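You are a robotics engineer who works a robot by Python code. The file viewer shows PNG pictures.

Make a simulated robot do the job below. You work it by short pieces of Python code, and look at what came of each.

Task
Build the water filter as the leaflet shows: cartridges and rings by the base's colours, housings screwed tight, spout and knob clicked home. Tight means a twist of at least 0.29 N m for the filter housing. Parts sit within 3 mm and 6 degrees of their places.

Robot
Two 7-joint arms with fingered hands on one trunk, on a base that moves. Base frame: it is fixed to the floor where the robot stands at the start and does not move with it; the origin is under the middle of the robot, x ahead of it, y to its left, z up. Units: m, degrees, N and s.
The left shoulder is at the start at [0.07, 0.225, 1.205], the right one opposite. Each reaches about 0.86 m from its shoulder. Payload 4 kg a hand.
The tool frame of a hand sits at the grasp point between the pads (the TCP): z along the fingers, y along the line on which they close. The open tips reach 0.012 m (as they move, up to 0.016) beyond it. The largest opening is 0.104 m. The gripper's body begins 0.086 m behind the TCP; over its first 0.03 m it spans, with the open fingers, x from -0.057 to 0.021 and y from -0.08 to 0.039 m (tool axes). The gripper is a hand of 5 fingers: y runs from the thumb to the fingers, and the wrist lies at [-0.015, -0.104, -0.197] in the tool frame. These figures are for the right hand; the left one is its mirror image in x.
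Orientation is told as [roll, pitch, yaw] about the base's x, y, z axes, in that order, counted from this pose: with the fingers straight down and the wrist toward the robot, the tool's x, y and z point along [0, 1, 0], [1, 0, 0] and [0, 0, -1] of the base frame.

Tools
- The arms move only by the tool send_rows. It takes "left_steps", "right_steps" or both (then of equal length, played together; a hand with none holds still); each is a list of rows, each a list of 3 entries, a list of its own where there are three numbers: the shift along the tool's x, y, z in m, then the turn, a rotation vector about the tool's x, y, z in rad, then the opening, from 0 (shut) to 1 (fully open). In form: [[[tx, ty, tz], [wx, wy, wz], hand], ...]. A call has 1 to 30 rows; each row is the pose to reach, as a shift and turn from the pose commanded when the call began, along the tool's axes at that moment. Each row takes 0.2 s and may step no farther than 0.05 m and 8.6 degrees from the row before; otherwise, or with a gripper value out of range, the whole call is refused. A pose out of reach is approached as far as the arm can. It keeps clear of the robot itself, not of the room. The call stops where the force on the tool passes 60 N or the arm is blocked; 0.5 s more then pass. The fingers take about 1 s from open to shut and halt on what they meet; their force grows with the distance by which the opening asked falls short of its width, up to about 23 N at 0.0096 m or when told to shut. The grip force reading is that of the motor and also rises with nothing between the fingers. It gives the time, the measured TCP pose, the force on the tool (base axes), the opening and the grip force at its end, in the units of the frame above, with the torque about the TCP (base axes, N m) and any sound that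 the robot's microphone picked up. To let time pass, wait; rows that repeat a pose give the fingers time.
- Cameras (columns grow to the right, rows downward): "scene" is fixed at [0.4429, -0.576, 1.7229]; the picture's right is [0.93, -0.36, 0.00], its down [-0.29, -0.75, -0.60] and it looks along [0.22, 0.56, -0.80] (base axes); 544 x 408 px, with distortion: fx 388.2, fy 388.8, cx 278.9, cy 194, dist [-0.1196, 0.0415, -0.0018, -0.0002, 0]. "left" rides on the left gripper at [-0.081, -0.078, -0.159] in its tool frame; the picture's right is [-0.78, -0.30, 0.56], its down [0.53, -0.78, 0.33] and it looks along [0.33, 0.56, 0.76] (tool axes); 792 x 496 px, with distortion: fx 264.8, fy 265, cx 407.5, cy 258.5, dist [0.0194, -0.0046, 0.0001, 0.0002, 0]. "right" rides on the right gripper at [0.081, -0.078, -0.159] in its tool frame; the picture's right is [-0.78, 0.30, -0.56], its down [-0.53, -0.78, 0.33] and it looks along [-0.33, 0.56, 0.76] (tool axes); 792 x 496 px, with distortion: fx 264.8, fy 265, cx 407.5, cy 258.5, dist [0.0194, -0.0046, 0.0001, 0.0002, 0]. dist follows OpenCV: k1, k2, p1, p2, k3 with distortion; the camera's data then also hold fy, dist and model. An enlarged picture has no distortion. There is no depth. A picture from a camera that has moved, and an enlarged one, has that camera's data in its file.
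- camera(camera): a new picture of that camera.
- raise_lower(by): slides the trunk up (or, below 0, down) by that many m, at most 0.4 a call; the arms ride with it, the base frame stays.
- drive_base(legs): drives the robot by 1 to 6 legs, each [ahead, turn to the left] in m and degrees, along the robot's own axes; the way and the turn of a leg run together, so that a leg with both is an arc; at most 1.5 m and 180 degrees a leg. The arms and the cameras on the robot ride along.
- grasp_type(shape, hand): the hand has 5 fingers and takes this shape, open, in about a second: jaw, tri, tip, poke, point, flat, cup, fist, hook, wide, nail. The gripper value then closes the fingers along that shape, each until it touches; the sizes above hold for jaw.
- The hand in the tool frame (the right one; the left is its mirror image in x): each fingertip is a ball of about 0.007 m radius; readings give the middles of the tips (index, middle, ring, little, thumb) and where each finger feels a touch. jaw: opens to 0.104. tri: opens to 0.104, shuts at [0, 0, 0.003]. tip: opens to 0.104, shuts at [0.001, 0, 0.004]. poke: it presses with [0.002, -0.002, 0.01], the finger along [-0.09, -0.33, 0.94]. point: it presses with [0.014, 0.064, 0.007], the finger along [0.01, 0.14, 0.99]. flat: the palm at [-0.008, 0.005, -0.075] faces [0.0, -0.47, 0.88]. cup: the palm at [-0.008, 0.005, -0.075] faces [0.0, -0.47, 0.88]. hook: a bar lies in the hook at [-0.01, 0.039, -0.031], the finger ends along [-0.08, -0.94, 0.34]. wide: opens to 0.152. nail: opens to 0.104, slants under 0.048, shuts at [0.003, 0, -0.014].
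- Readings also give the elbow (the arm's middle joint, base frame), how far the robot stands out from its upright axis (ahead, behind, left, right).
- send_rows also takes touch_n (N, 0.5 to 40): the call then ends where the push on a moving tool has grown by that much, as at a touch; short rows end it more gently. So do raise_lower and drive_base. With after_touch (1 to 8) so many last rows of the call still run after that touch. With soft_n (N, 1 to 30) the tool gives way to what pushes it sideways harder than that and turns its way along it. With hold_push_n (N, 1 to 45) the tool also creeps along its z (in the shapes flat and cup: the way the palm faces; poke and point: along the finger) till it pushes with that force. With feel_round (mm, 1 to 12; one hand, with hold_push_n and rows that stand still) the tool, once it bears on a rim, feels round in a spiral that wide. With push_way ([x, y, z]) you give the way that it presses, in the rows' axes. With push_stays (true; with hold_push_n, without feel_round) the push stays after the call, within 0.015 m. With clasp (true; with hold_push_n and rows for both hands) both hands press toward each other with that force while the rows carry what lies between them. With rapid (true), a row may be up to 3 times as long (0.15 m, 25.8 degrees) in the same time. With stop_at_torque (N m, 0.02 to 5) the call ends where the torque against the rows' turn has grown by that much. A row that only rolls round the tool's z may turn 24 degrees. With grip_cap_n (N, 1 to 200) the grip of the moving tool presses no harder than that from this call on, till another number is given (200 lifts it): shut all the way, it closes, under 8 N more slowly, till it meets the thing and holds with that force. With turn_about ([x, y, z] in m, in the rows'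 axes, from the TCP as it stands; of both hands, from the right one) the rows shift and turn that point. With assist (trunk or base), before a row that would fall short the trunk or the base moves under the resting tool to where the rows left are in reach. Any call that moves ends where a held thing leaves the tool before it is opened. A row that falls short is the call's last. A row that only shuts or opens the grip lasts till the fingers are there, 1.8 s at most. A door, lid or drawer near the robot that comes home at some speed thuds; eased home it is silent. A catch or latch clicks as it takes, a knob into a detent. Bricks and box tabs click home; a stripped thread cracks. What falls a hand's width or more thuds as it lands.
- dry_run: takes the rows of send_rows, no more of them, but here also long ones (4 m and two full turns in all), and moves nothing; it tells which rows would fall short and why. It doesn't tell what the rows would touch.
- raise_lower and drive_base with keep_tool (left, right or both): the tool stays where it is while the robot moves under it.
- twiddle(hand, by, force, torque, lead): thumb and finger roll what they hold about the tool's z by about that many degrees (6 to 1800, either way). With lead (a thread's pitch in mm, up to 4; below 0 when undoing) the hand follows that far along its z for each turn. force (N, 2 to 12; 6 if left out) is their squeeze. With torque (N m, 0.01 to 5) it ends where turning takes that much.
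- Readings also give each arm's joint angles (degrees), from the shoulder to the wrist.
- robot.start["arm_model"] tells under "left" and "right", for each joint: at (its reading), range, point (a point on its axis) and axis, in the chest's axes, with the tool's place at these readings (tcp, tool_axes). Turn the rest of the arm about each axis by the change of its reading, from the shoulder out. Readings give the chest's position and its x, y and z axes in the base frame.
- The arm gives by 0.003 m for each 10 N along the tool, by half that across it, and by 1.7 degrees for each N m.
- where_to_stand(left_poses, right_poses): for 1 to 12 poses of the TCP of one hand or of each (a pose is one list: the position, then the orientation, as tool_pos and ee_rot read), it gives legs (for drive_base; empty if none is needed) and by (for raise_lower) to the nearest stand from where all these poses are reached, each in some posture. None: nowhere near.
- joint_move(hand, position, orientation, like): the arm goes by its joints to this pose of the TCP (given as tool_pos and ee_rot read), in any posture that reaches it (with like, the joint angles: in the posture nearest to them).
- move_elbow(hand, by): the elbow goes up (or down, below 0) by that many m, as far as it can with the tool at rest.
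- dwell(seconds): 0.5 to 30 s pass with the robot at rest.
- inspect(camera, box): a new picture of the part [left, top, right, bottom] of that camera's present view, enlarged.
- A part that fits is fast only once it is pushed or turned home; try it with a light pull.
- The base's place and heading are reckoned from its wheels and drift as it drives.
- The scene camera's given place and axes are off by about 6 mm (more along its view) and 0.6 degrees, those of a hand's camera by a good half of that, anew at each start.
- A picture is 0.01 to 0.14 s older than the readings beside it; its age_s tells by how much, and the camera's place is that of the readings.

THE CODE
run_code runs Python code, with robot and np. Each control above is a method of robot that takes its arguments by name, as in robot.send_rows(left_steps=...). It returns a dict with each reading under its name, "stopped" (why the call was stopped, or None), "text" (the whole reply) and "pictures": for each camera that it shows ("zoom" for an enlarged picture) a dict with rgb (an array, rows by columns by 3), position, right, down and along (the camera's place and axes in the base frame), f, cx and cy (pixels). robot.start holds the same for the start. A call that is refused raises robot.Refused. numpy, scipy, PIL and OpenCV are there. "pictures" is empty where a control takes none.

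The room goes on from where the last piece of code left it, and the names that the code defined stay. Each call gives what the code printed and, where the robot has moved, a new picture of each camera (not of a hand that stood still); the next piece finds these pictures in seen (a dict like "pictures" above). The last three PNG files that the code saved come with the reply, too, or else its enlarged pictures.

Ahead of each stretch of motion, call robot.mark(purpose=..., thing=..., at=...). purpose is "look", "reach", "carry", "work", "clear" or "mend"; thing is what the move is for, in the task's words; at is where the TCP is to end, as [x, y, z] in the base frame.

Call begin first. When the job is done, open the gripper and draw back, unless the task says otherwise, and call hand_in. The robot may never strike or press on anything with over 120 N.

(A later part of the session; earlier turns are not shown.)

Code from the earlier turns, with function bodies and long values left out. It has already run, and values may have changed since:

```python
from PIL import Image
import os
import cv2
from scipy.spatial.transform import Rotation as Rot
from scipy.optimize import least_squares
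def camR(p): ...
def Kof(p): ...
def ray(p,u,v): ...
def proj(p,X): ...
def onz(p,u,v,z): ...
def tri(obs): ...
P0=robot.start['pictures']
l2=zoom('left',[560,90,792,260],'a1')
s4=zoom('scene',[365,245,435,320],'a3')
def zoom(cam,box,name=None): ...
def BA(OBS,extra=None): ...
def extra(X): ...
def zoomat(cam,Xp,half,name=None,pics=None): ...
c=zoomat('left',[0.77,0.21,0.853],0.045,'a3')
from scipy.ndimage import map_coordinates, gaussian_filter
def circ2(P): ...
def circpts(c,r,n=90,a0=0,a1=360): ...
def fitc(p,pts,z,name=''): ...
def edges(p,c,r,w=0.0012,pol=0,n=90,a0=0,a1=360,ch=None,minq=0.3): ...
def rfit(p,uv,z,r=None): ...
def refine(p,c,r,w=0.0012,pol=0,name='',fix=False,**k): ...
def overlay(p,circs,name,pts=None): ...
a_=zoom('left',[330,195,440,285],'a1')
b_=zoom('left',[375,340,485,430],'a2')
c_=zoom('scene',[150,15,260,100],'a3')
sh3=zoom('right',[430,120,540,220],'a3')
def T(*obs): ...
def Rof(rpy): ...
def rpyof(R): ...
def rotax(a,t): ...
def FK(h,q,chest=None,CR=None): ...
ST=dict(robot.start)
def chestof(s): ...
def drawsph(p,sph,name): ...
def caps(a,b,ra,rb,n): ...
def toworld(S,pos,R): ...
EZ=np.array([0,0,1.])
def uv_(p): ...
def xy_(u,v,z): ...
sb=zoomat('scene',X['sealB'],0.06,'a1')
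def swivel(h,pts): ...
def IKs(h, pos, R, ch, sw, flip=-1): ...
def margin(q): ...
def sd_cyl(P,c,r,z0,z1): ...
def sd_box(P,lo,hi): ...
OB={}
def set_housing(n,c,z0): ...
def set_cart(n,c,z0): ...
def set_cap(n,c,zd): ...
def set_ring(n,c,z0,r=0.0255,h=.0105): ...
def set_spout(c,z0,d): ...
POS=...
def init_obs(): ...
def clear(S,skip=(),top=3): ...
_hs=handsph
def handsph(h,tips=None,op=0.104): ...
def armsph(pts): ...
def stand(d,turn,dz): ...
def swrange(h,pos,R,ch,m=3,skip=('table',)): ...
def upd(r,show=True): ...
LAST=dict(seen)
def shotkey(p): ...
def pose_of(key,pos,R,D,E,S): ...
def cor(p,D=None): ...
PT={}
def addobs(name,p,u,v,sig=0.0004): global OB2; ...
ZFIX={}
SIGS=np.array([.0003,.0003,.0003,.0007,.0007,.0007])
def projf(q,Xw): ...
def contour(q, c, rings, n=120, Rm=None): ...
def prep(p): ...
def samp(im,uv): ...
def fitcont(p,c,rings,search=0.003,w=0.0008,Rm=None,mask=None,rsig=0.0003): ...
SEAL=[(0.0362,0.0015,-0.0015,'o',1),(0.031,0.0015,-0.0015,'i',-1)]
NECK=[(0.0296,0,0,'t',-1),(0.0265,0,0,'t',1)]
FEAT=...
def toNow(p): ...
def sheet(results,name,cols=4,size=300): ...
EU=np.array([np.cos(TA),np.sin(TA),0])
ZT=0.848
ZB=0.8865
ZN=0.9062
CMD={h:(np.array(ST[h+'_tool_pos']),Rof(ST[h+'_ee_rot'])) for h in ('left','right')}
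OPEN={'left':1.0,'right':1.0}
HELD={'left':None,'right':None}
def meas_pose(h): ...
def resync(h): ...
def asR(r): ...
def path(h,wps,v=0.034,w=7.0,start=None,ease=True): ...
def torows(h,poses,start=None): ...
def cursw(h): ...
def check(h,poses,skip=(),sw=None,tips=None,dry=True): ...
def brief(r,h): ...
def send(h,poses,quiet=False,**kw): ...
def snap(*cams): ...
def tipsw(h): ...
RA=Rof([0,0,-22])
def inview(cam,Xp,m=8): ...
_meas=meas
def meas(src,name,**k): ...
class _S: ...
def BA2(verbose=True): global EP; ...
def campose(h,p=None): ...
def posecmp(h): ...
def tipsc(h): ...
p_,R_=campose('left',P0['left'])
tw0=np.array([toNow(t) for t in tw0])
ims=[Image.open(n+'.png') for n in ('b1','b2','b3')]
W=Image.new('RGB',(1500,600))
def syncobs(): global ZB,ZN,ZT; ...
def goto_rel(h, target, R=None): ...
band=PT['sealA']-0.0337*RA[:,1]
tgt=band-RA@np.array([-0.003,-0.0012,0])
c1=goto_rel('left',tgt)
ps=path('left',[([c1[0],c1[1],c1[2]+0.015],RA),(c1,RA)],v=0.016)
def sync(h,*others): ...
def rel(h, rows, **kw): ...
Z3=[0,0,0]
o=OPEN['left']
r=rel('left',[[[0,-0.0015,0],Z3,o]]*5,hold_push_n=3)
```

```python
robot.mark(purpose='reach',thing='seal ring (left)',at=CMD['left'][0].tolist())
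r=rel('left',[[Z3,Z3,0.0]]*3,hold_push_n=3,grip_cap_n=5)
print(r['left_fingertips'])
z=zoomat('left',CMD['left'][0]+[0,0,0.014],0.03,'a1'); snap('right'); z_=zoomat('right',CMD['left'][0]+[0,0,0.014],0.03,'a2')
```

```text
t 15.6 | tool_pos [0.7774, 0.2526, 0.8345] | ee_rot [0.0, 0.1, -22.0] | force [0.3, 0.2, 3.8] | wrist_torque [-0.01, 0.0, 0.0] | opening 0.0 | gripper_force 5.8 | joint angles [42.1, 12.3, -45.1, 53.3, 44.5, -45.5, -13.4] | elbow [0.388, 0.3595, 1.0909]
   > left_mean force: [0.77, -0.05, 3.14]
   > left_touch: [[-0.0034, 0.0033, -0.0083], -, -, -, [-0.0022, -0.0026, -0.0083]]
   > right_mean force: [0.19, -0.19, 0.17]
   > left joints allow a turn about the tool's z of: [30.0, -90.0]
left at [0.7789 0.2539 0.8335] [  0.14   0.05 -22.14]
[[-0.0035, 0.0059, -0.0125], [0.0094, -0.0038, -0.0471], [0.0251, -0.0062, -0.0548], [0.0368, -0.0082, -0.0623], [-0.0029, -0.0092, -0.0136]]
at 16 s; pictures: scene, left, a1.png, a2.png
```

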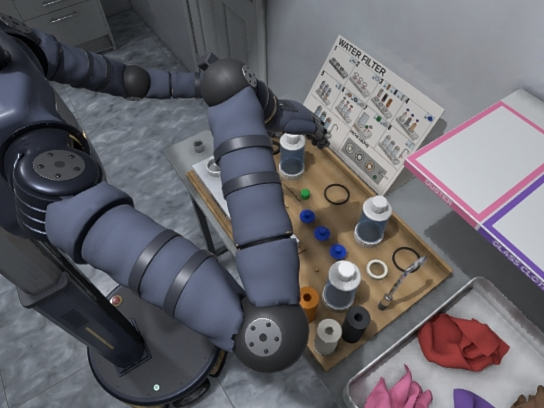

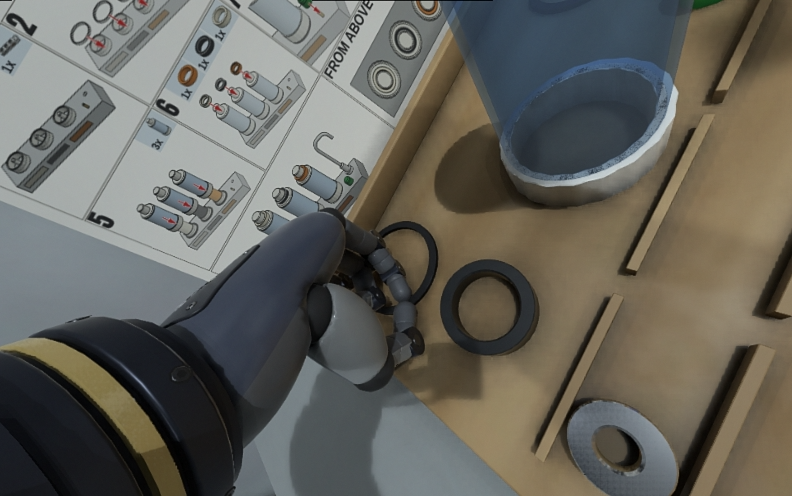

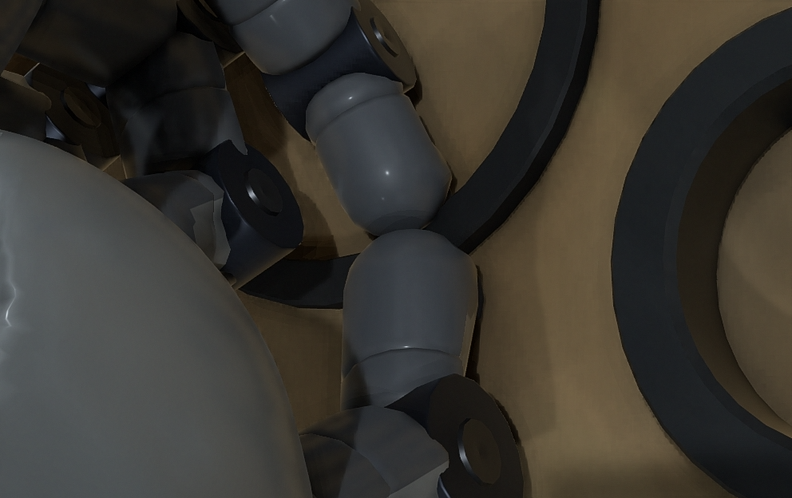

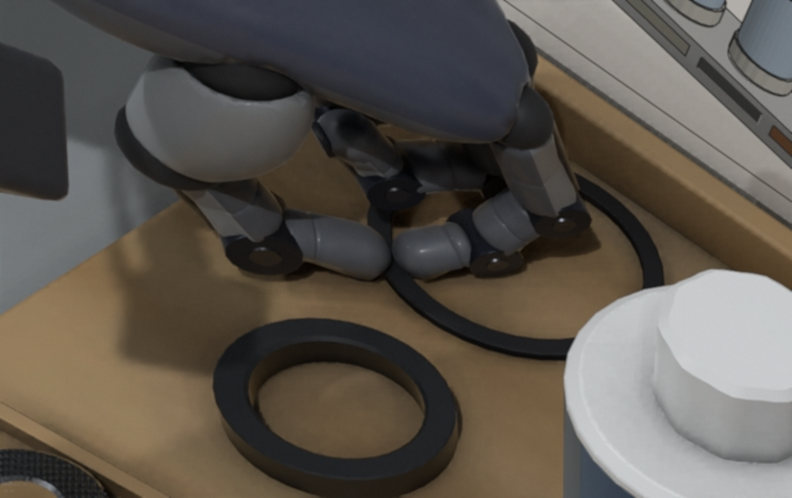

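```python
RS=[meas('left',n) for n in ('bring','collar')]
for n in ('sealA','sealB','sealC'): ZFIX[n]=(0.8425,0.0005)
BA2(['n1','n2','n3','sealB','sealC','hole']); syncobs()
robot.mark(purpose='carry',thing='seal ring (left)',at=[0.52,0.175,0.90])
r=rel('left',[[[0,0,-0.008*i],Z3,0.0] for i in range(1,6)])
print(r['left_fingertips'])
z=zoomat('left',CMD['left'][0]+RA@np.array([0,0.03,-0.008]),0.05,'a1'); snap('right'); z_=zoomat('right',CMD['left'][0]+RA@np.array([0,0.03,-0.008]),0.045,'a2')
```

```text
bring left d(mm) [1.57 0.4 ] dr [-0.01 -0.01] inl 0.81 
collar left d(mm) [2.11 0.3 ] dr [0.55] inl 0.68 
hole [ 0.6302 -0.1119  0.8799] [0.2, 0.1, 0.0, 0.1]
sealB [ 0.8401 -0.0163  0.8426] [0.1, 0.0, 0.3, 0.1, 0.1]
sealC [ 0.9146 -0.272   0.8426] [0.1, 0.1, 0.0, 0.0]
n1 [0.5434 0.1664 0.8997] [0.1, 0.1, 0.0, 0.1]
n2 [0.5659 0.0687 0.8997] [0.1, 0.1, 0.1, 0.1, 0.0]
n3 [ 0.5884 -0.029   0.8996] [0.1, 0.1, 0.1, 0.1, 0.1]
cost 46.6 EP [-0.0024  0.0013 -0.0003  0.0042]
{'scene': array([ 0.0038, -0.0043, -0.0049,  0.0053,  0.0011,  0.0073]), 'left': array([-0.    , -0.0012,  0.0007, -0.0024, -0.0057, -0.0016]), 'right': array([-0.0014,  0.0014,  0.0065, -0.0031, -0.0002,  0.0038])}
shots [('r', [0.7, 1.5, 1.0, -0.0, -0.2, -0.6]), ('l', [-0.2, -0.5, -0.5, -1.0, 1.1, -1.1]), ('l', [0.5, 0.0, 0.1, 0.0, -0.6, -0.1]), ('r', [0.0, 0.1, 0.0, 0.5, -0.4, 0.1]), ('l', [-0.6, -0.1, -0.0, -0.1, 0.5, 0.0])]
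t 17.1 | tool_pos [0.7785, 0.2535, 0.8719] | ee_rot [0.1, 0.3, -22.1] | force [-0.4, -0.8, 0.4] | wrist_torque [-0.04, 0.01, 0.03] | opening 0.0001 | gripper_force 4.9 | joint angles [42.8, 14.8, -44.5, 60.9, 43.1, -51.4, -9.3] | elbow [0.3863, 0.374, 1.0973]
   > left_touch: [[-0.0004, 0.0009, -0.009], -, -, -, [0.0001, -0.0038, -0.0096]]
   > left joints allow a turn about the tool's z of: [40.0, -100.0]
left at [0.779  0.253  0.8704] [ -0.02   0.22 -22.12]
[[-0.0035, 0.0059, -0.0125], [0.008, -0.0024, -0.0576], [0.0254, -0.0055, -0.0641], [0.0366, -0.0061, -0.0702], [-0.0022, -0.0096, -0.015]]
at 17 s; pictures: scene, left, a1.png, a2.png
```

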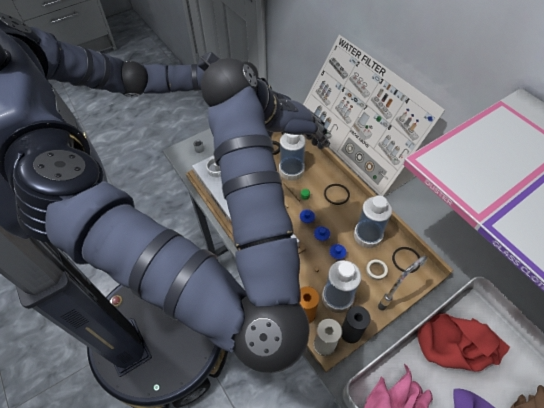

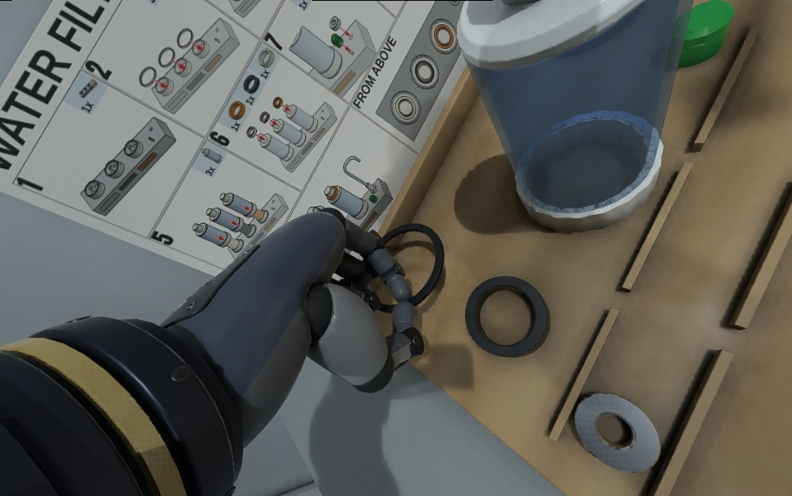

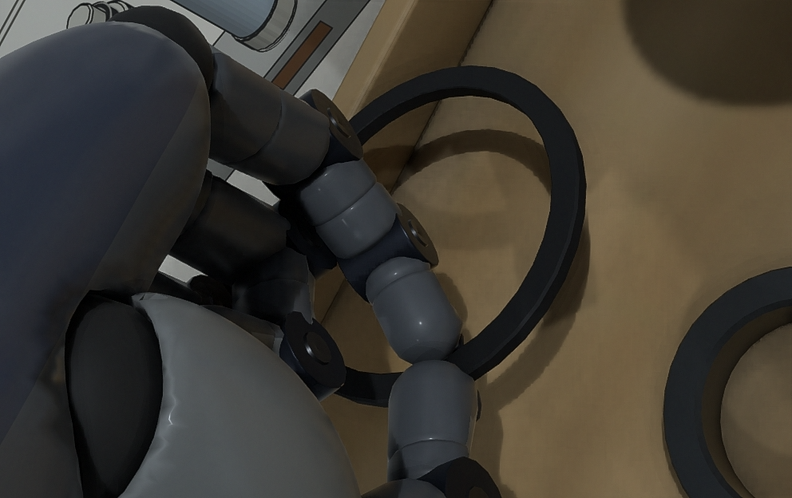

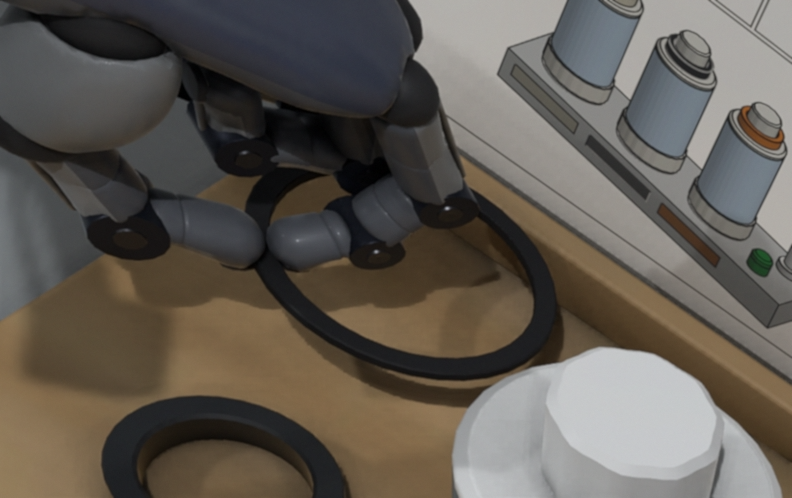

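```python
def fitpose(pics,c,nrm,rings,w0=0.003,tsig=0.3,zprior=None,its=8,rsig=0.00015,name='pose'):
    c=np.array(c,float); nrm=np.array(nrm,float); nrm/=np.linalg.norm(nrm); n0=nrm.copy()
    def frame(n): 
        a=np.cross(n,[0,1,0]) if abs(n[1])<0.9 else np.cross(n,[1,0,0]); a/=np.linalg.norm(a); return np.c_[a,np.cross(n,a),n]
    Q=[cor(p) for p in pics]; dr=np.zeros((len(pics),len(rings)))
    for it in range(its):
        w=max(w0*0.65**it,0.0006); Rm=frame(nrm); data=[]
        for j,(p,q) in enumerate(zip(pics,Q)):
            im=prep(p);H,W=im.shape[:2]
            P,N,I,SG=contour(q,c,rings,Rm=Rm); P=P+N*dr[j][I][:,None]
            uv=projf(q,P); tg=projf(q,P+1e-4*np.cross(Rm[:,2],N))-uv; tg/=np.linalg.norm(tg,axis=1)[:,None]
            nn=np.c_[tg[:,1],-tg[:,0]]; nn*=np.sign(((projf(q,P+1e-4*N)-uv)*nn).sum(1))[:,None]
            sc=q['f']/((c-q['position'])@q['along']); s=np.linspace(-w,w,31)*sc
            U=uv[:,None]+s[None,:,None]*nn[:,None]; g=samp(im,U+nn[:,None]*1.0)-samp(im,U-nn[:,None]*1.0)
            G=np.where(SG[:,None]==0,np.linalg.norm(g,axis=-1)/1.7,g.mean(-1)*SG[:,None])
            k=G.argmax(1);gm=G.max(1);ww=np.clip(G-0.6*gm[:,None],0,None)*(np.abs(np.arange(31)[None]-k[:,None])<7)
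            off=(ww*s).sum(1)/(ww.sum(1)+1e-9)
            ok=(k>0)&(k<30)&(gm>2.5)&(uv[:,0]>3)&(uv[:,1]>3)&(uv[:,0]<W-4)&(uv[:,1]<H-4)
            data.append((P[ok],N[ok],I[ok],(uv+off[:,None]*nn)[ok],nn[ok],np.minimum(gm[ok]/10,1),sc,len(P),P))
        def errs(x):
            Rd=Rot.from_rotvec(Rm[:,:2]@x[3:5]).as_matrix(); d=x[5:].reshape(dr.shape)
            return [((projf(q,c+x[:3]+(D[0]+D[1]*d[j][D[2]][:,None]-c)@Rd.T)-D[3])*D[4]).sum(1)/D[6] for j,(q,D) in enumerate(zip(Q,data))]
        sg=max(w/6,0.00012)
        def f(x):
            n=Rot.from_rotvec(Rm[:,:2]@x[3:5]).apply(nrm)
            r=[np.sign(e)*np.sqrt(np.log1p((e/sg)**2))*D[5] for e,D in zip(errs(x),data)]+[(dr.ravel()+x[5:])/rsig*3,(n-n0)/tsig*3]
            if zprior: r.append([(c[2]+x[2]-zprior[0])/zprior[1]*3])
            return np.concatenate(r)
        x=least_squares(f,np.zeros(5+dr.size),x_scale=np.r_[[1e-4]*3,[3e-3]*2,[1e-4]*dr.size]).x
        E=errs(x); c=c+x[:3]; nrm=Rot.from_rotvec(Rm[:,:2]@x[3:5]).apply(nrm); dr=dr+x[5:].reshape(dr.shape)
    out=[]
    for p,e,D in zip(pics,E,data):
        inl=np.abs(e)<0.00025; out.append((name+' '+p['cam'],dict(p=p,P=D[8],uv=D[3][inl],inl=inl.sum()/D[7])))
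    print(name,'c',c,'n',nrm,'tilt %.1f'%np.degrees(np.arccos(nrm[2])),'inl',[round(o[1]['inl'],2) for o in out],'dr',(dr*1000).round(2).tolist())
    return c,nrm,out
SEAL[:]=[(0.0365,0.0014,-0.0014,'o',1),(0.031,0.0014,-0.0014,'i',-1)]
ph,Rh=campose('left')
g0=ph+Rh@np.array([-0.003,-0.001,-0.008]); t=np.radians(6)
c0=g0+0.0337*(np.cos(t)*Rh[:,1]-np.sin(t)*EZ); n0=np.cos(t)*EZ+np.sin(t)*Rh[:,1]
cs,ns,out=fitpose([z,z_],c0,n0,SEAL,w0=0.004)
cs1,ns1,out1=fitpose([z],cs,ns,SEAL,w0=0.0015)
print('in tool',Rh.T@(cs-ph),Rh.T@ns,'| own cam only',Rh.T@(cs1-ph),Rh.T@ns1)
sheet(out+out1,'a1',3,450)
```

```text
pose c [0.8051 0.2353 0.8797] n [ 0.071  -0.0897  0.9934] tilt 6.6 inl [np.float64(0.58), np.float64(0.7)] dr [[-0.1, -0.21], [0.19, 0.16]]
pose c [0.8064 0.2354 0.8781] n [ 0.0669 -0.0901  0.9937] tilt 6.4 inl [np.float64(0.63)] dr [[0.07, -0.09]]
in tool [-0.0066  0.0308 -0.0095] [-0.0566  0.0958 -0.9938] | own cam only [-0.006   0.032  -0.0079] [-0.0586  0.0922 -0.994 ]
at 17 s; pictures: a1.png
```

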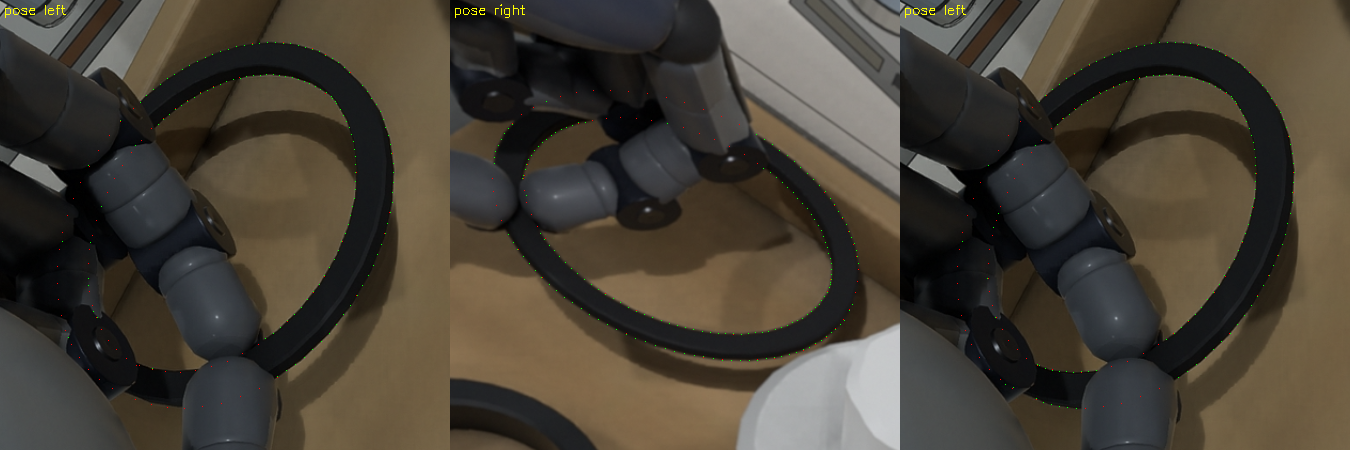

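```python
def intool(Xw): return Rh.T@(np.array(Xw)-ph)
d,e=T((z,418,235),(z_,379,257)); print('DIP side',intool(d),e)
d2,e=T((z,341,124),(z_,451,212)); print('PIP side',intool(d2),e)
d3,e=T((z,413,325),(z_,297,241)); print('index ball',intool(d3),e)
d4,e=T((z,433,402),(z_,236,238)); print('thumb ball',intool(d4),e)
k1=zoomat('left',ph+Rh@np.array([-0.004,0.012,-0.012]),0.02,'a1'); k2=zoomat('right',ph+Rh@np.array([-0.004,0.012,-0.012]),0.02,'a2')
print('right cam dir in tool',Rh.T@(ph-cor(k2)['position']), 'px/mm',k2['f']/((ph-cor(k2)['position'])@cor(k2)['along'])/1000)
print(PT['post1'],PT['n1'])
```

```text
DIP side [-0.0109  0.0223 -0.0187] [0.0001, 0.0001]
PIP side [-0.0122  0.0396 -0.0372] [0.0007, 0.0007]
index ball [-0.0057  0.0051 -0.0203] [0.0006, 0.0006]
thumb ball [-0.0027 -0.0078 -0.0174] [0.0, 0.0]
right cam dir in tool [0.3831 0.1028 0.4929] px/mm 3.5022203525826576
[0.5435 0.1663 0.9047] [0.5434 0.1664 0.8997]
at 17 s; pictures: a1.png, a2.png
```

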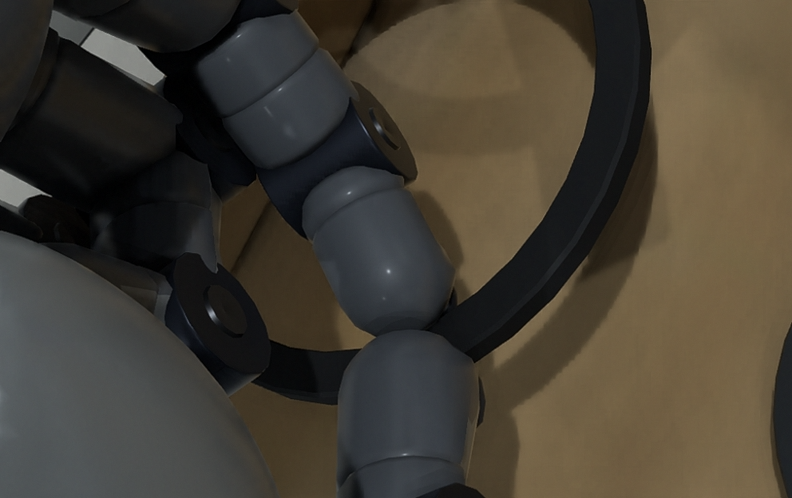

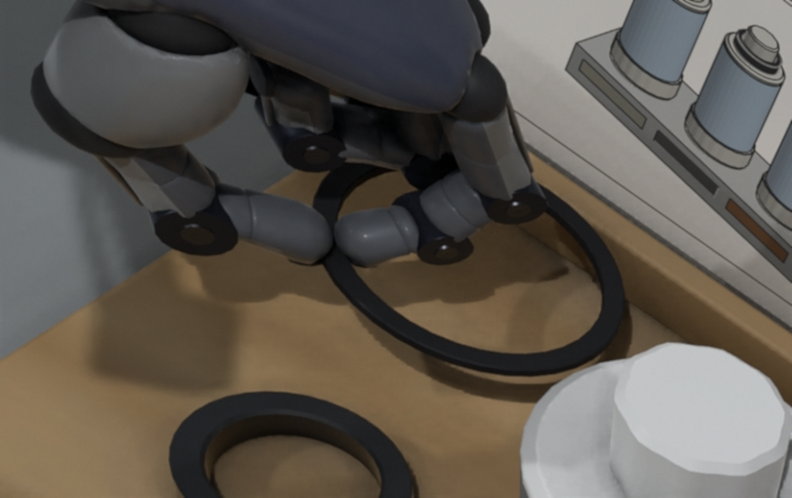

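```python
DONE=set()
def refresh_obs():
    syncobs()
    for k,n in dict(s1='n1',s2='n2',s3='n3',hole='hole',stem='stem',sealB='sealB',sealC='sealC',orange='orange',white='white',black='black',cap1='d1',cap2='d2',cap3='d3',h1='h1',h2='h2',h3='h3',rb='bring',rw='wring',ro='oring',knob='knob',collar='collar').items(): POS[k]=PT[n].copy()
    for n in ('h1','h2','h3'):
        if n not in DONE: set_housing(n,POS[n],ZT)
    for n in ('orange','white','black'):
        if n not in DONE: set_cart(n,POS[n],ZT)
    for n in ('cap1','cap2','cap3'):
        if n not in DONE: set_cap(n,POS[n],POS[n][2]+0.001)
    for n in ('rb','rw','ro'):
        if n not in DONE: set_ring(n,POS[n],ZT,0.026)
    if 'knob' not in DONE: set_ring('knob',POS['knob'],ZT,0.013,0.019)
    if 'collar' not in DONE: set_ring('collar',POS['collar'],ZT,0.016,0.01)
    for n in ('s1','s2','s3'): OB[n]=[('c',POS[n],0.03,ZB,ZN),('c',POS[n],0.007,ZB,ZN+0.005)]
    POS['spout']=fitc(s4,[(151,327),(160,346),(178,351),(193,343)],ZT,'spout holder')[0]
    if 'spout' not in DONE: set_spout(POS['spout'],ZT+0.003,EU)
    OB['stem']=[('c',POS['stem'],0.004,ZB,ZB+0.016)]
    b1,b2,b3=uv_(PT['bc1']),uv_(PT['bc2']),uv_(PT['bc3'])
    OB['base']=[('b',[b2[0],b1[1],ZT],[b1[0],b3[1],ZB])]
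    uw=uv_(onz(cor(sh3),213,207,ZT))[0]
    OB['wall']=[('b',[uw,-0.565,0.83],[uw+.014,0.11,ZT+0.029])]
    OB['shelf']=[('b',[0.742,-1.3,1.195],[1.1,-0.406,1.23])]
    OB['table']=[('b',[0.472,-1.3,0.80],[1.15,0.25,ZT-0.0003])]
    print('ZT,ZB,ZN',ZT,ZB,ZN,'wall',uw)
refresh_obs()
def nailsph(h,op):
    S=_hs(h,[[0,0.03,-0.04],[-0.009,-0.003,-0.05],[-0.025,-0.006,-0.056],[-0.036,-0.008,-0.062],[0,-0.03,-0.04]] if h=='right' else [[0,0.03,-0.04],[0.009,-0.003,-0.05],[0.025,-0.006,-0.056],[0.036,-0.008,-0.062],[0,-0.03,-0.04]])[:19]
    S[:3,3]=[0.043,0.038,0.034]
    g=op/2; F=caps([0.003,g+0.006,-0.014],[0.003,g+0.022,-0.019],0.007,0.0085,3)+caps([0.003,g+0.022,-0.019],[0.004,g*0.7+0.04,-0.037],0.0085,0.009,3)+caps([0.004,g*0.7+0.04,-0.037],[0.006,0.028,-0.08],0.009,0.011,4)
    F+=caps([0.003,-g-0.008,-0.015],[0.003,-g-0.035,-0.023],0.0078,0.0095,4)+caps([0.003,-g-0.035,-0.023],[0,-0.045,-0.085],0.0095,0.018,5)
    for x,dz in ((-0.009,0),(-0.026,-0.006),(-0.042,-0.012)): F+=caps([x,0.0,-0.045+dz],[x,0.035,-0.042+dz],0.011,0.011,3)
    F=np.array(F)
    if h=='left': F[:,0]*=-1
    return np.r_[S,F]
def tipsph(h,op,shape):
    S=_hs(h,None,op); S[:3,3]=[0.043,0.038,0.034]
    if shape=='jaw': return S
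    keep=list(range(0,26))+list(range(47,54))+(list(range(26,33)) if shape=='tri' else [])
    F=[]
    for x,dz in (((-0.009,0),) if shape!='tri' else ())+((-0.026,-0.006),(-0.042,-0.012)): F+=caps([x,0.0,-0.045+dz],[x,0.035,-0.042+dz],0.011,0.011,3)
    F=np.array(F)
    if h=='left': F[:,0]*=-1
    return np.r_[S[keep],F]
def handsph(h,tips=None,op=None):
    if op is None: op=OPEN[h]*0.104
    sh=ST[h+'_shape']
    if sh=='nail' and op<0.048: return nailsph(h,op)
    return tipsph(h,op,sh)
def align(a,b):
    a=np.array(a)/np.linalg.norm(a);b=np.array(b)/np.linalg.norm(b);v=np.cross(a,b);s=np.linalg.norm(v)
    return np.eye(3) if s<1e-9 else rotax(v,np.arctan2(s,a@b))
ringc=Rh.T@(cs-ph); ringn=Rh.T@ns
def ringsph(cT,nT,r=0.0337,rad=0.003):
    a=np.cross(nT,[0,1,0]);a/=np.linalg.norm(a);b=np.cross(nT,a)
    return np.array([np.r_[cT+r*(a*np.cos(t)+b*np.sin(t)),rad] for t in np.linspace(0,2*np.pi,24,endpoint=False)])
HELD['left']=ringsph(ringc,ringn)
def seal_R(yaw,nT,tilt=7):
    R=Rof([0,0,yaw]); t=np.radians(tilt); return align(R@nT,np.cos(t)*EZ+np.sin(t)*R[:,1])@R
R1=seal_R(-22,ringn); print(rpyof(R1))
hov=PT['n1']+[0,0,0.011]+0.001*R1[:,1]-R1@ringc; print(hov)
ps=path('left',[([0.72,0.24,0.915],-22),([0.56,0.195,0.925],R1),(hov,R1)],v=0.028)
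check('left',ps)
```

```text
spout holder c [ 0.7924 -0.3576] z 0.8410729303931221 D 0.0197 err 0.0003
ZT,ZB,ZN 0.8410729303931221 0.879865261733671 0.8997184477294156 wall 0.8823692121990371
[ -3.2186   1.5049 -21.6464]
[0.5177 0.1831 0.9017]
13 rows; clearance: [('held', 's1', 0.0052, 12, 18), ('hand', 's1', 0.0071, 12, 21), ('held', 'wall', 0.0171, 0, 20), ('held', 'base', 0.0237, 12, 18), ('hand', 'base', 0.0288, 12, 19), ('held', 'rb', 0.0327, 0, 9)]
end q [  9.  34. -44. 123.  22. -68.  21.]
dry: every row is in reach
left fingertips at the last pose, as now bent (base frame): [[0.521, 0.179, 0.915], [0.519, 0.195, 0.958], [0.524, 0.212, 0.964], [0.527, 0.223, 0.97], [0.508, 0.186, 0.917]]
at 17 s; pictures: scene
```

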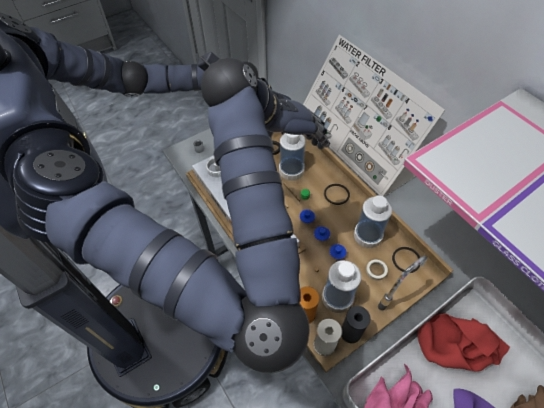

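```python
robot.mark(purpose='carry',thing='seal ring onto the first socket',at=(hov-[0,0,0.007]).tolist())
r=send('left',ps); sync('left','right')
ph,Rh=campose('left')
z=zoomat('left',PT['n1']+[0,0,0.005],0.05,'a1'); z_=zoomat('right',PT['n1']+[0,0,0.005],0.045,'a2')
cs,ns,out=fitpose([z,z_],ph+Rh@ringc,Rh@ringn,SEAL,w0=0.003)
print('in tool',Rh.T@(cs-ph),Rh.T@ns,'rel neck',cs-PT['n1'])
RS=[meas(z,'n1',add=False),meas(z_,'n1',add=False),meas('left','n2'),meas('left','collar'),meas('left','bring'),meas('left','knob')]
sheet(out+[x for x in RS if x],'a3',4,330)
```

```text
t 20.1 | tool_pos [0.5162, 0.1846, 0.9031] | ee_rot [-3.1, 1.1, -21.8] | force [-0.1, 0.0, 0.4] | wrist_torque [-0.02, 0.0, -0.05] | opening 0.0 | gripper_force 5.1 | joint angles [9.6, 35.2, -44.9, 123.6, 22.2, -67.5, 21.9] | elbow [0.1935, 0.4356, 1.0511]
   > left_touch: [[-0.0005, 0.0014, -0.0085], -, -, -, [-0.0003, -0.0034, -0.0088]]
   > left joints allow a turn about the tool's z of: [230.0, -90.0]
   cmd [0.5177 0.1831 0.9017] [ -3.22   1.5  -21.65]
left at [0.5162 0.1843 0.9025] [ -3.03   1.03 -21.8 ]
pose c [0.5443 0.1662 0.9091] n [ 0.0842 -0.0828  0.993 ] tilt 6.8 inl [np.float64(0.19), np.float64(0.67)] dr [[-0.0, -0.07], [0.21, 0.15]]
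in tool [-0.0067  0.0326 -0.0068] [-0.0981  0.091  -0.991 ] rel neck [ 0.0009 -0.0001  0.0094]
n1 left d(mm) [2.3  0.02] dr [-0.21 -0.03] inl 0.29 REJECT
n1 right d(mm) [2.03 2.49] dr [0.08 0.31] inl 0.25 REJECT
n2 left d(mm) [ 1.94 -0.05] dr [0.34 0.39] inl 0.75 
collar left d(mm) [-2.6  -2.97] dr [-0.32] inl 0.22 REJECT
bring left d(mm) [4.33 0.58] dr [0.03 0.  ] inl 0.05 REJECT
knob left d(mm) [1.17 0.07] dr [0.28] inl 0.32 REJECT
at 20 s; pictures: scene, left, a1.png, a2.png, a3.png
```

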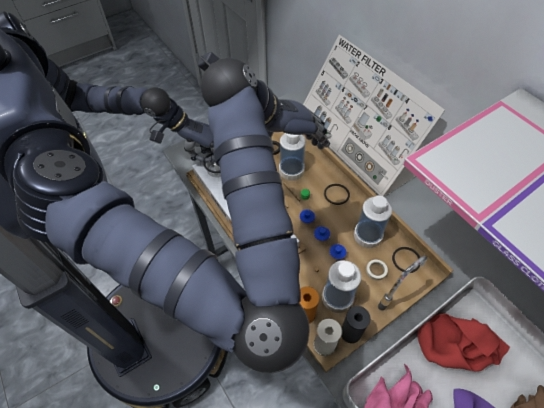

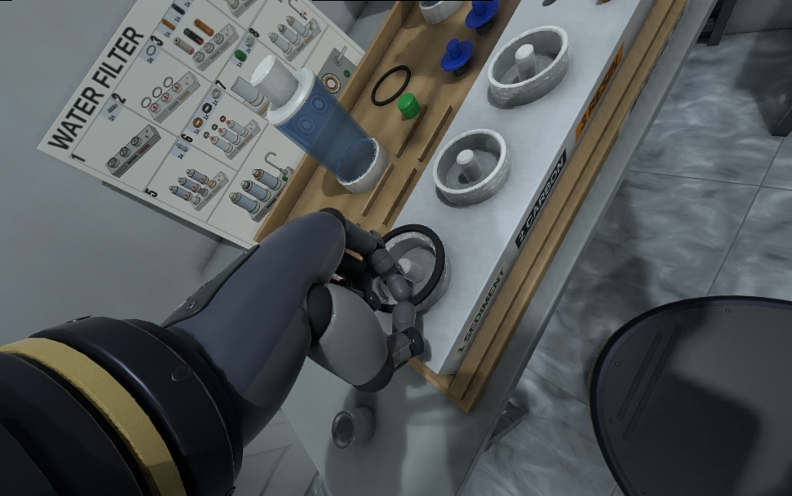

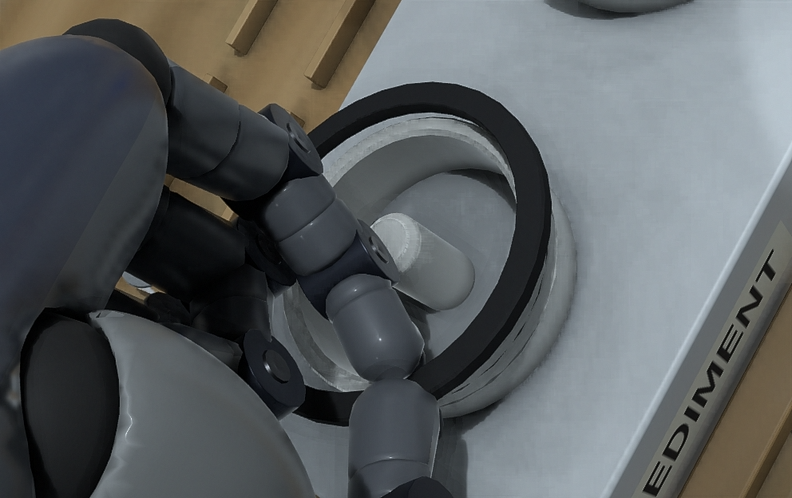

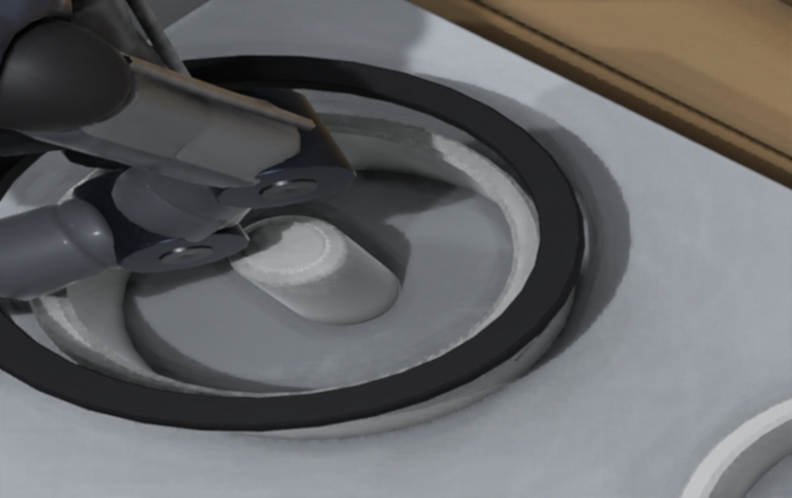

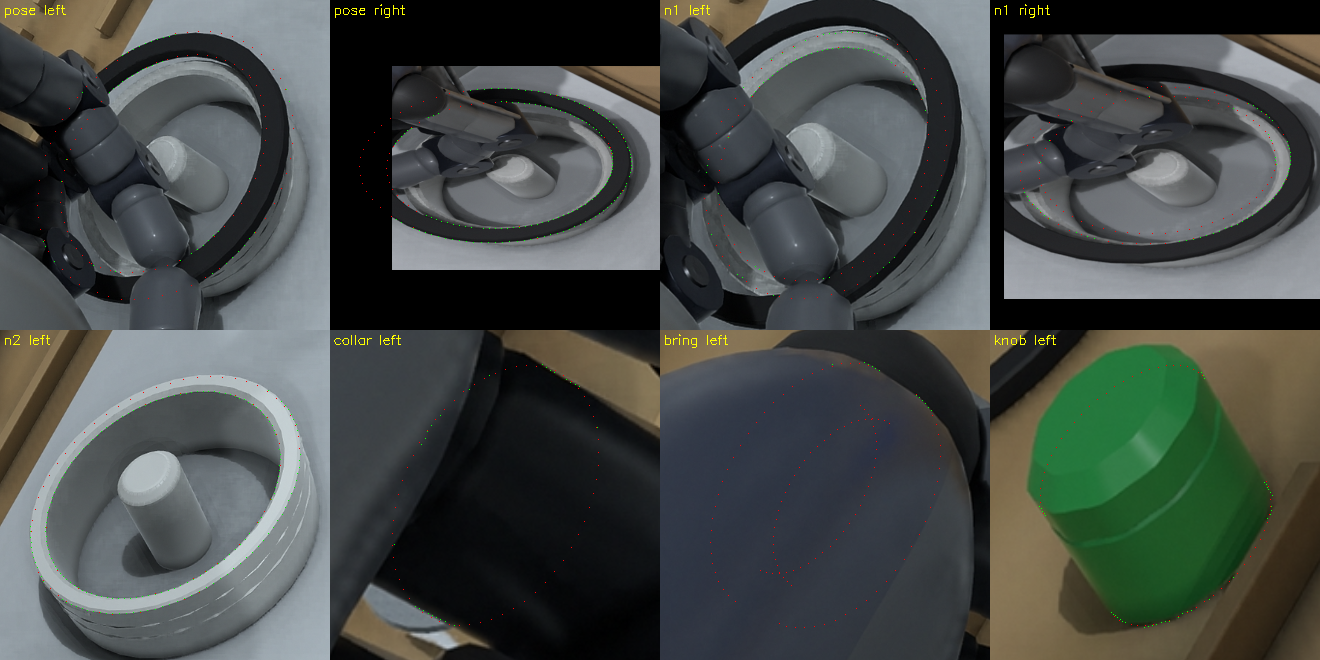

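```python
SIGS[:]=[.0007,.0007,.0007,.001,.001,.001]
def occl(q,P,margin=0.0):
    S=[]
    for h in ('left','right'):
        pp,RR=campose(h) if h in LAST else meas_pose(h)
        s=toworld(handsph(h),pp,RR); s=s[np.linalg.norm(s[:,:3]-q['position'],axis=1)>s[:,3]+0.012]; S.append(s)
        S.append(armsph(FK(h,ST[h+'_joint angles'],*chestof(ST))[2])[:-1])
    S=np.concatenate(S); o=q['position']; D=P-o; L=np.linalg.norm(D,axis=1); D=D/L[:,None]
    t=(S[:,:3]-o)@D.T; d2=((S[:,:3]-o)**2).sum(1)[:,None]-t**2
    return ((d2<(S[:,3:4]+margin)**2)&(t>0.02)&(t<L[None]-0.002)).any(0)
def meas(src,name,add=True,mininl=0.4,maxocc=0.45,quiet=False,**k):
    if isinstance(src,str):
        if not inview(src,PT[name]): return None
        if occl(cor(LAST[src]),circpts(PT[name],FEAT[name][0][0],24)).mean()>maxocc: return None
    return _meas(src,name,add=add,mininl=mininl,**k)
NECK[:]=[(0.0301,0,0,'t',-1),(0.0265,0,0,'t',1)]
RS=[meas('left',n) for n in ('n2','n3','sealB','d1','d2','hole')]
kz=[x for x in RS if x]
BA2(['n1','n2','n3','sealB','d1'])
def darkmask(p,th=55):
    g=cv2.erode(cv2.GaussianBlur(p['rgb'],(0,0),1).mean(2).astype(np.float32),np.ones((7,7)))
    q=cor(p)
    return lambda P,uv:(map_coordinates(g,[uv[:,1],uv[:,0]],order=0,mode='nearest')>th)&~occl(q,P)
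SOCK=[(0.0301,0,0,'t',-1),(0.0265,0,0,'t',1),(0.0071,0,ZB-ZN,'n'),(0.0259,ZB-ZN,0,'f')]
def sockfit(p,n,search=0.001):
    res=fitcont(p,PT[n],SOCK,search=search,mask=darkmask(p),rsig=0.0002); print(n,p['cam'],'offset',np.round((res['c']-PT[n])[:2]*1000,2),res['dr']*1000,'inl %.2f'%res['inl']); return (n+' '+p['cam'],res)
k1=sockfit(z,'n1');k2=sockfit(z_,'n1')
cs,ns,out=fitpose([z,z_],ph+Rh@ringc,Rh@ringn,SEAL,w0=0.003)
print('rel neck',cs-PT['n1'],'in tool axes',Rh.T@(cs-PT['n1']),Rh.T@ns)
sheet(out+[k1,k2]+kz,'a3',4,330)
```

```text
n2 left d(mm) [ 1.94 -0.06] dr [0.34 0.09] inl 0.75 
n3 left d(mm) [ 2.05 -0.5 ] dr [0.23 0.06] inl 0.73 
sealB left d(mm) [ 4.14 -0.95] dr [1.02 0.16] inl 0.58 
d1 left d(mm) [ 1.53 -0.27] dr [-0.02] inl 0.47 
d2 left d(mm) [ 1.59 -0.36] dr [0.02] inl 0.43 
sealB [ 0.8394 -0.0162  0.8426] [0.1, 0.0, 0.3, 0.1, 0.1, 0.5]
n1 [0.5432 0.1664 0.8998] [0.1, 0.0, 0.0, 0.0]
d1 [ 0.7247 -0.0641  0.8584] [0.2, 0.1, 0.1, 0.1, 0.1, 0.4]
n2 [0.5656 0.0688 0.8998] [0.1, 0.0, 0.1, 0.1, 0.0, 0.1]
n3 [ 0.5881 -0.0288  0.8997] [0.1, 0.1, 0.1, 0.1, 0.0, 0.1]
cost 42.3 EP [-0.0019  0.0017 -0.0001  0.0039]
{'scene': array([ 0.004 , -0.004 , -0.0042,  0.0051,  0.0002,  0.0075]), 'left': array([ 0.0004, -0.0008,  0.0007, -0.0028, -0.0041, -0.0021]), 'right': array([-0.0016,  0.0014,  0.0065, -0.0037, -0.0005,  0.0032])}
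shots [('l', [-0.2, -0.4, -1.2, 0.2, 0.2, -1.3]), ('l', [1.0, 0.0, 0.1, 0.0, -0.4, -0.1]), ('r', [0.2, 0.3, -0.2, 0.6, -0.3, -0.1]), ('l', [-0.7, -0.2, 0.3, -0.1, 0.2, -0.0]), ('l', [-0.6, -0.1, -0.3, -0.2, 0.3, 0.2])]
n1 left offset [ 0.43 -0.15] [-0.0738 -0.3556 -0.3854  0.0944] inl 0.25
n1 right offset [-0.15 -0.45] [ 0.2652 -0.0374 -0.4667  1.1374] inl 0.25
pose c [0.5438 0.1669 0.9074] n [ 0.0769 -0.0751  0.9942] tilt 6.2 inl [np.float64(0.52), np.float64(0.67)] dr [[0.0, -0.16], [0.32, 0.26]]
rel neck [0.0007 0.0006 0.0077] in tool axes [ 0.0004  0.0003 -0.0077] [-0.0937  0.0814 -0.9923]
at 20 s; pictures: a3.png
```

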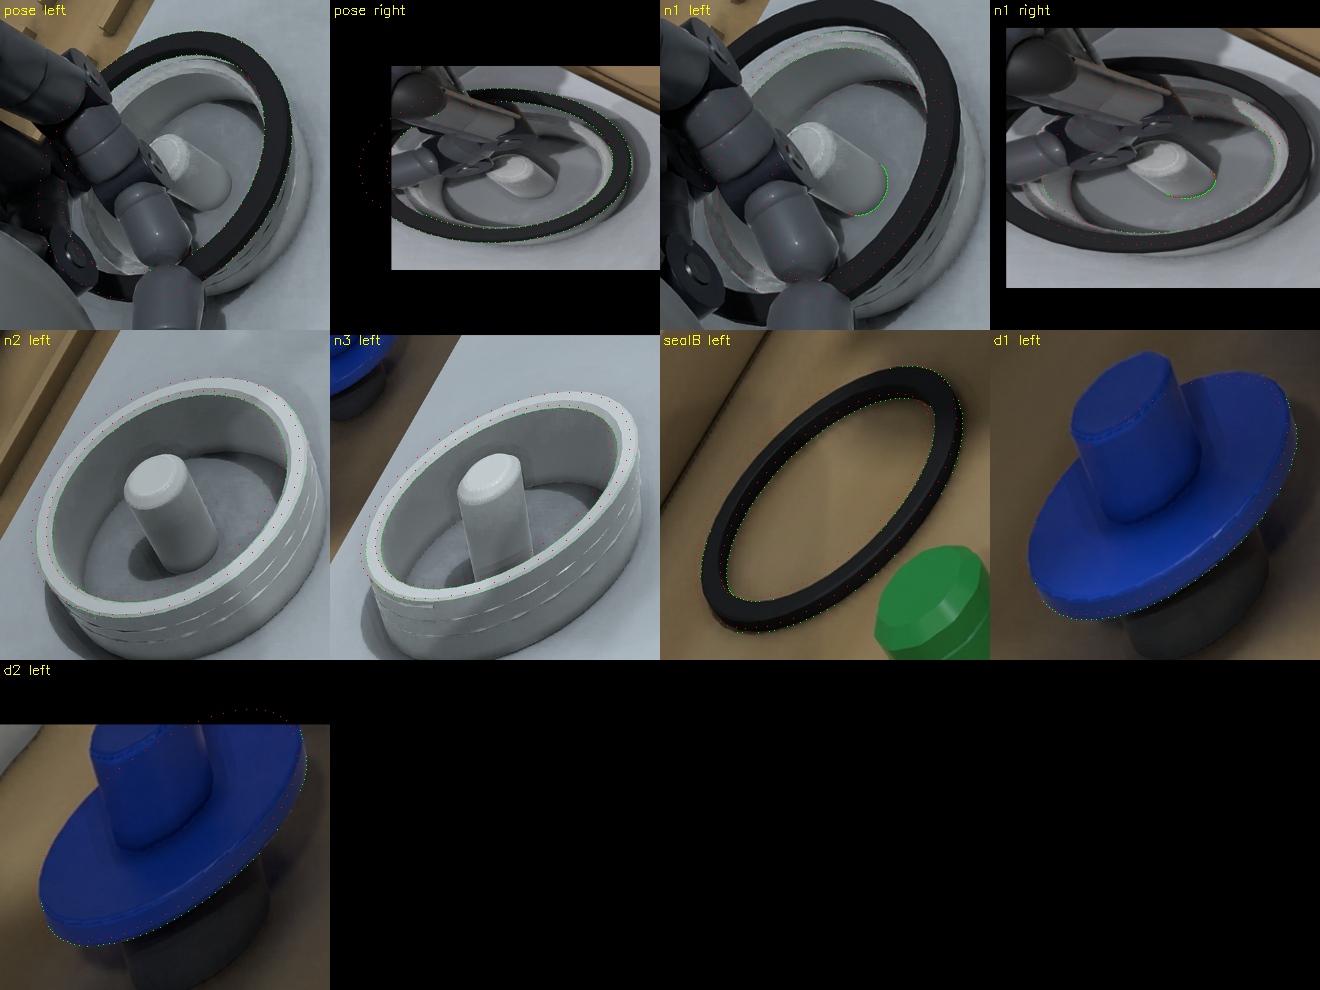

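```python
for p in (zoomat('right',PT['sealB'],0.05),sb,l2):
    res=fitcont(p,PT['sealB'],SEAL,search=0.001,rsig=0.01); print(p['cam'],res['dr']*1000,(res['c']-PT['sealB'])*1000)
for p in (c,):
    res=fitcont(p,PT['sealA'],SEAL,search=0.001,rsig=0.01); print(p['cam'],res['dr']*1000,(res['c']-PT['sealA'])*1000)
res=fitcont(kz[0][1]['p'],PT['n2'],SOCK+[(0.0301,0,ZB-ZN,'n')],search=0.001,rsig=0.01); print(res['dr']*1000,(res['c']-PT['n2'])*1000)
sheet([('n2',res)],'a1',1,700)
```

```text
right [0.432 0.388] [ 0.3832 -0.4344  0.    ]
scene [0.4335 0.2601] [ 0.0399 -0.0957  0.    ]
left [0.4609 0.1869] [0.0373 0.0157 0.    ]
left [0.4671 0.1928] [-0.0033 -0.0229  0.    ]
[ 0.2201 -0.0887 -0.7345 -0.2626  0.0009] [ 0.0998 -0.022   0.    ]
at 20 s; pictures: a1.png
```

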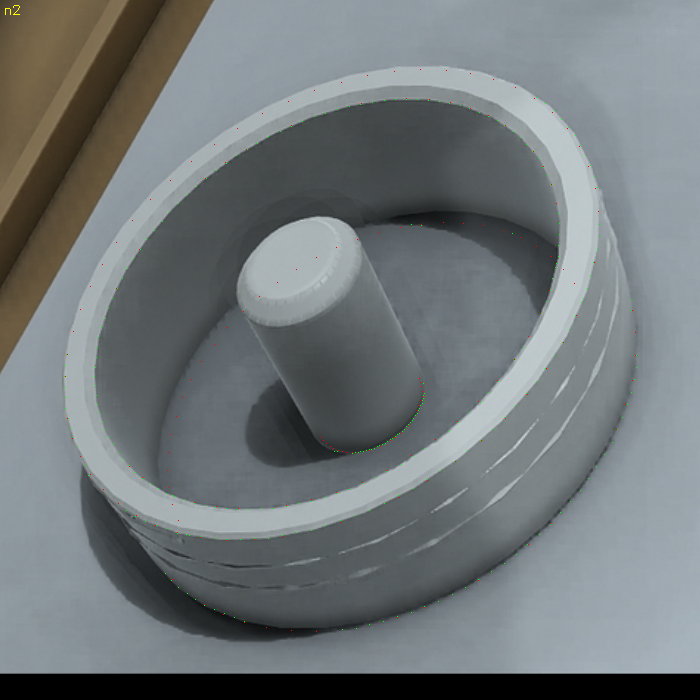

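```python
SEAL[:]=[(0.03695,0.0014,-0.0014,'o',1),(0.0312,0.0014,-0.0014,'i',-1)]
SOCK[:]=[(0.0302,0,0,'t',-1),(0.0264,0,0,'t',1),(0.0064,0,ZB-ZN,'n')]
NECK[:]=[(0.0302,0,0,'t',-1),(0.0264,0,0,'t',1)]
cs,ns,out=fitpose([z,z_],cs,ns,SEAL,w0=0.002)
print('rel neck',cs-PT['n1'],'in tool axes',Rh.T@(cs-PT['n1']),Rh.T@ns)
cs1,ns1,out1=fitpose([z],cs,ns,SEAL,w0=0.002)
print('own: rel neck',cs1-PT['n1'],Rh.T@(cs1-ph),Rh.T@ns1)
cs2,ns2,out2=fitpose([z_],cs,ns,SEAL,w0=0.002)
print('other: rel neck',cs2-PT['n1'])
k1=sockfit(z,'n1');k2=sockfit(z_,'n1')
snap('scene'); zs=zoomat('scene',PT['n1'],0.05)
sheet(out+out1+[k1,k2],'a3',3,420); overlay(zs,[(cs,0.037),(PT['n1'],0.03)],'a1')
```

```text
pose c [0.5438 0.1671 0.9073] n [ 0.0895 -0.0656  0.9938] tilt 6.4 inl [np.float64(0.52), np.float64(0.7)] dr [[-0.11, -0.12], [0.05, 0.21]]
rel neck [0.0006 0.0007 0.0075] in tool axes [ 0.0005  0.0002 -0.0076] [-0.0802  0.0896 -0.9927]
pose c [0.5443 0.1674 0.907 ] n [ 0.0822 -0.0704  0.9941] tilt 6.2 inl [np.float64(0.61)] dr [[-0.0, -0.0]]
own: rel neck [0.0011 0.001  0.0072] [-0.0055  0.0322 -0.0047] [-0.0874  0.0846 -0.9926]
pose c [0.5438 0.1665 0.9083] n [ 0.0864 -0.0714  0.9937] tilt 6.4 inl [np.float64(0.7)] dr [[-0.08, 0.1]]
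other: rel neck [0.0006 0.0002 0.0086]
n1 left offset [ 0.38 -0.14] [-0.1418 -0.2201  0.2746] inl 0.30
n1 right offset [-0.15 -0.49] [0.1822 0.0506 0.2005] inl 0.28
at 20 s; pictures: a3.png, a1.png
```

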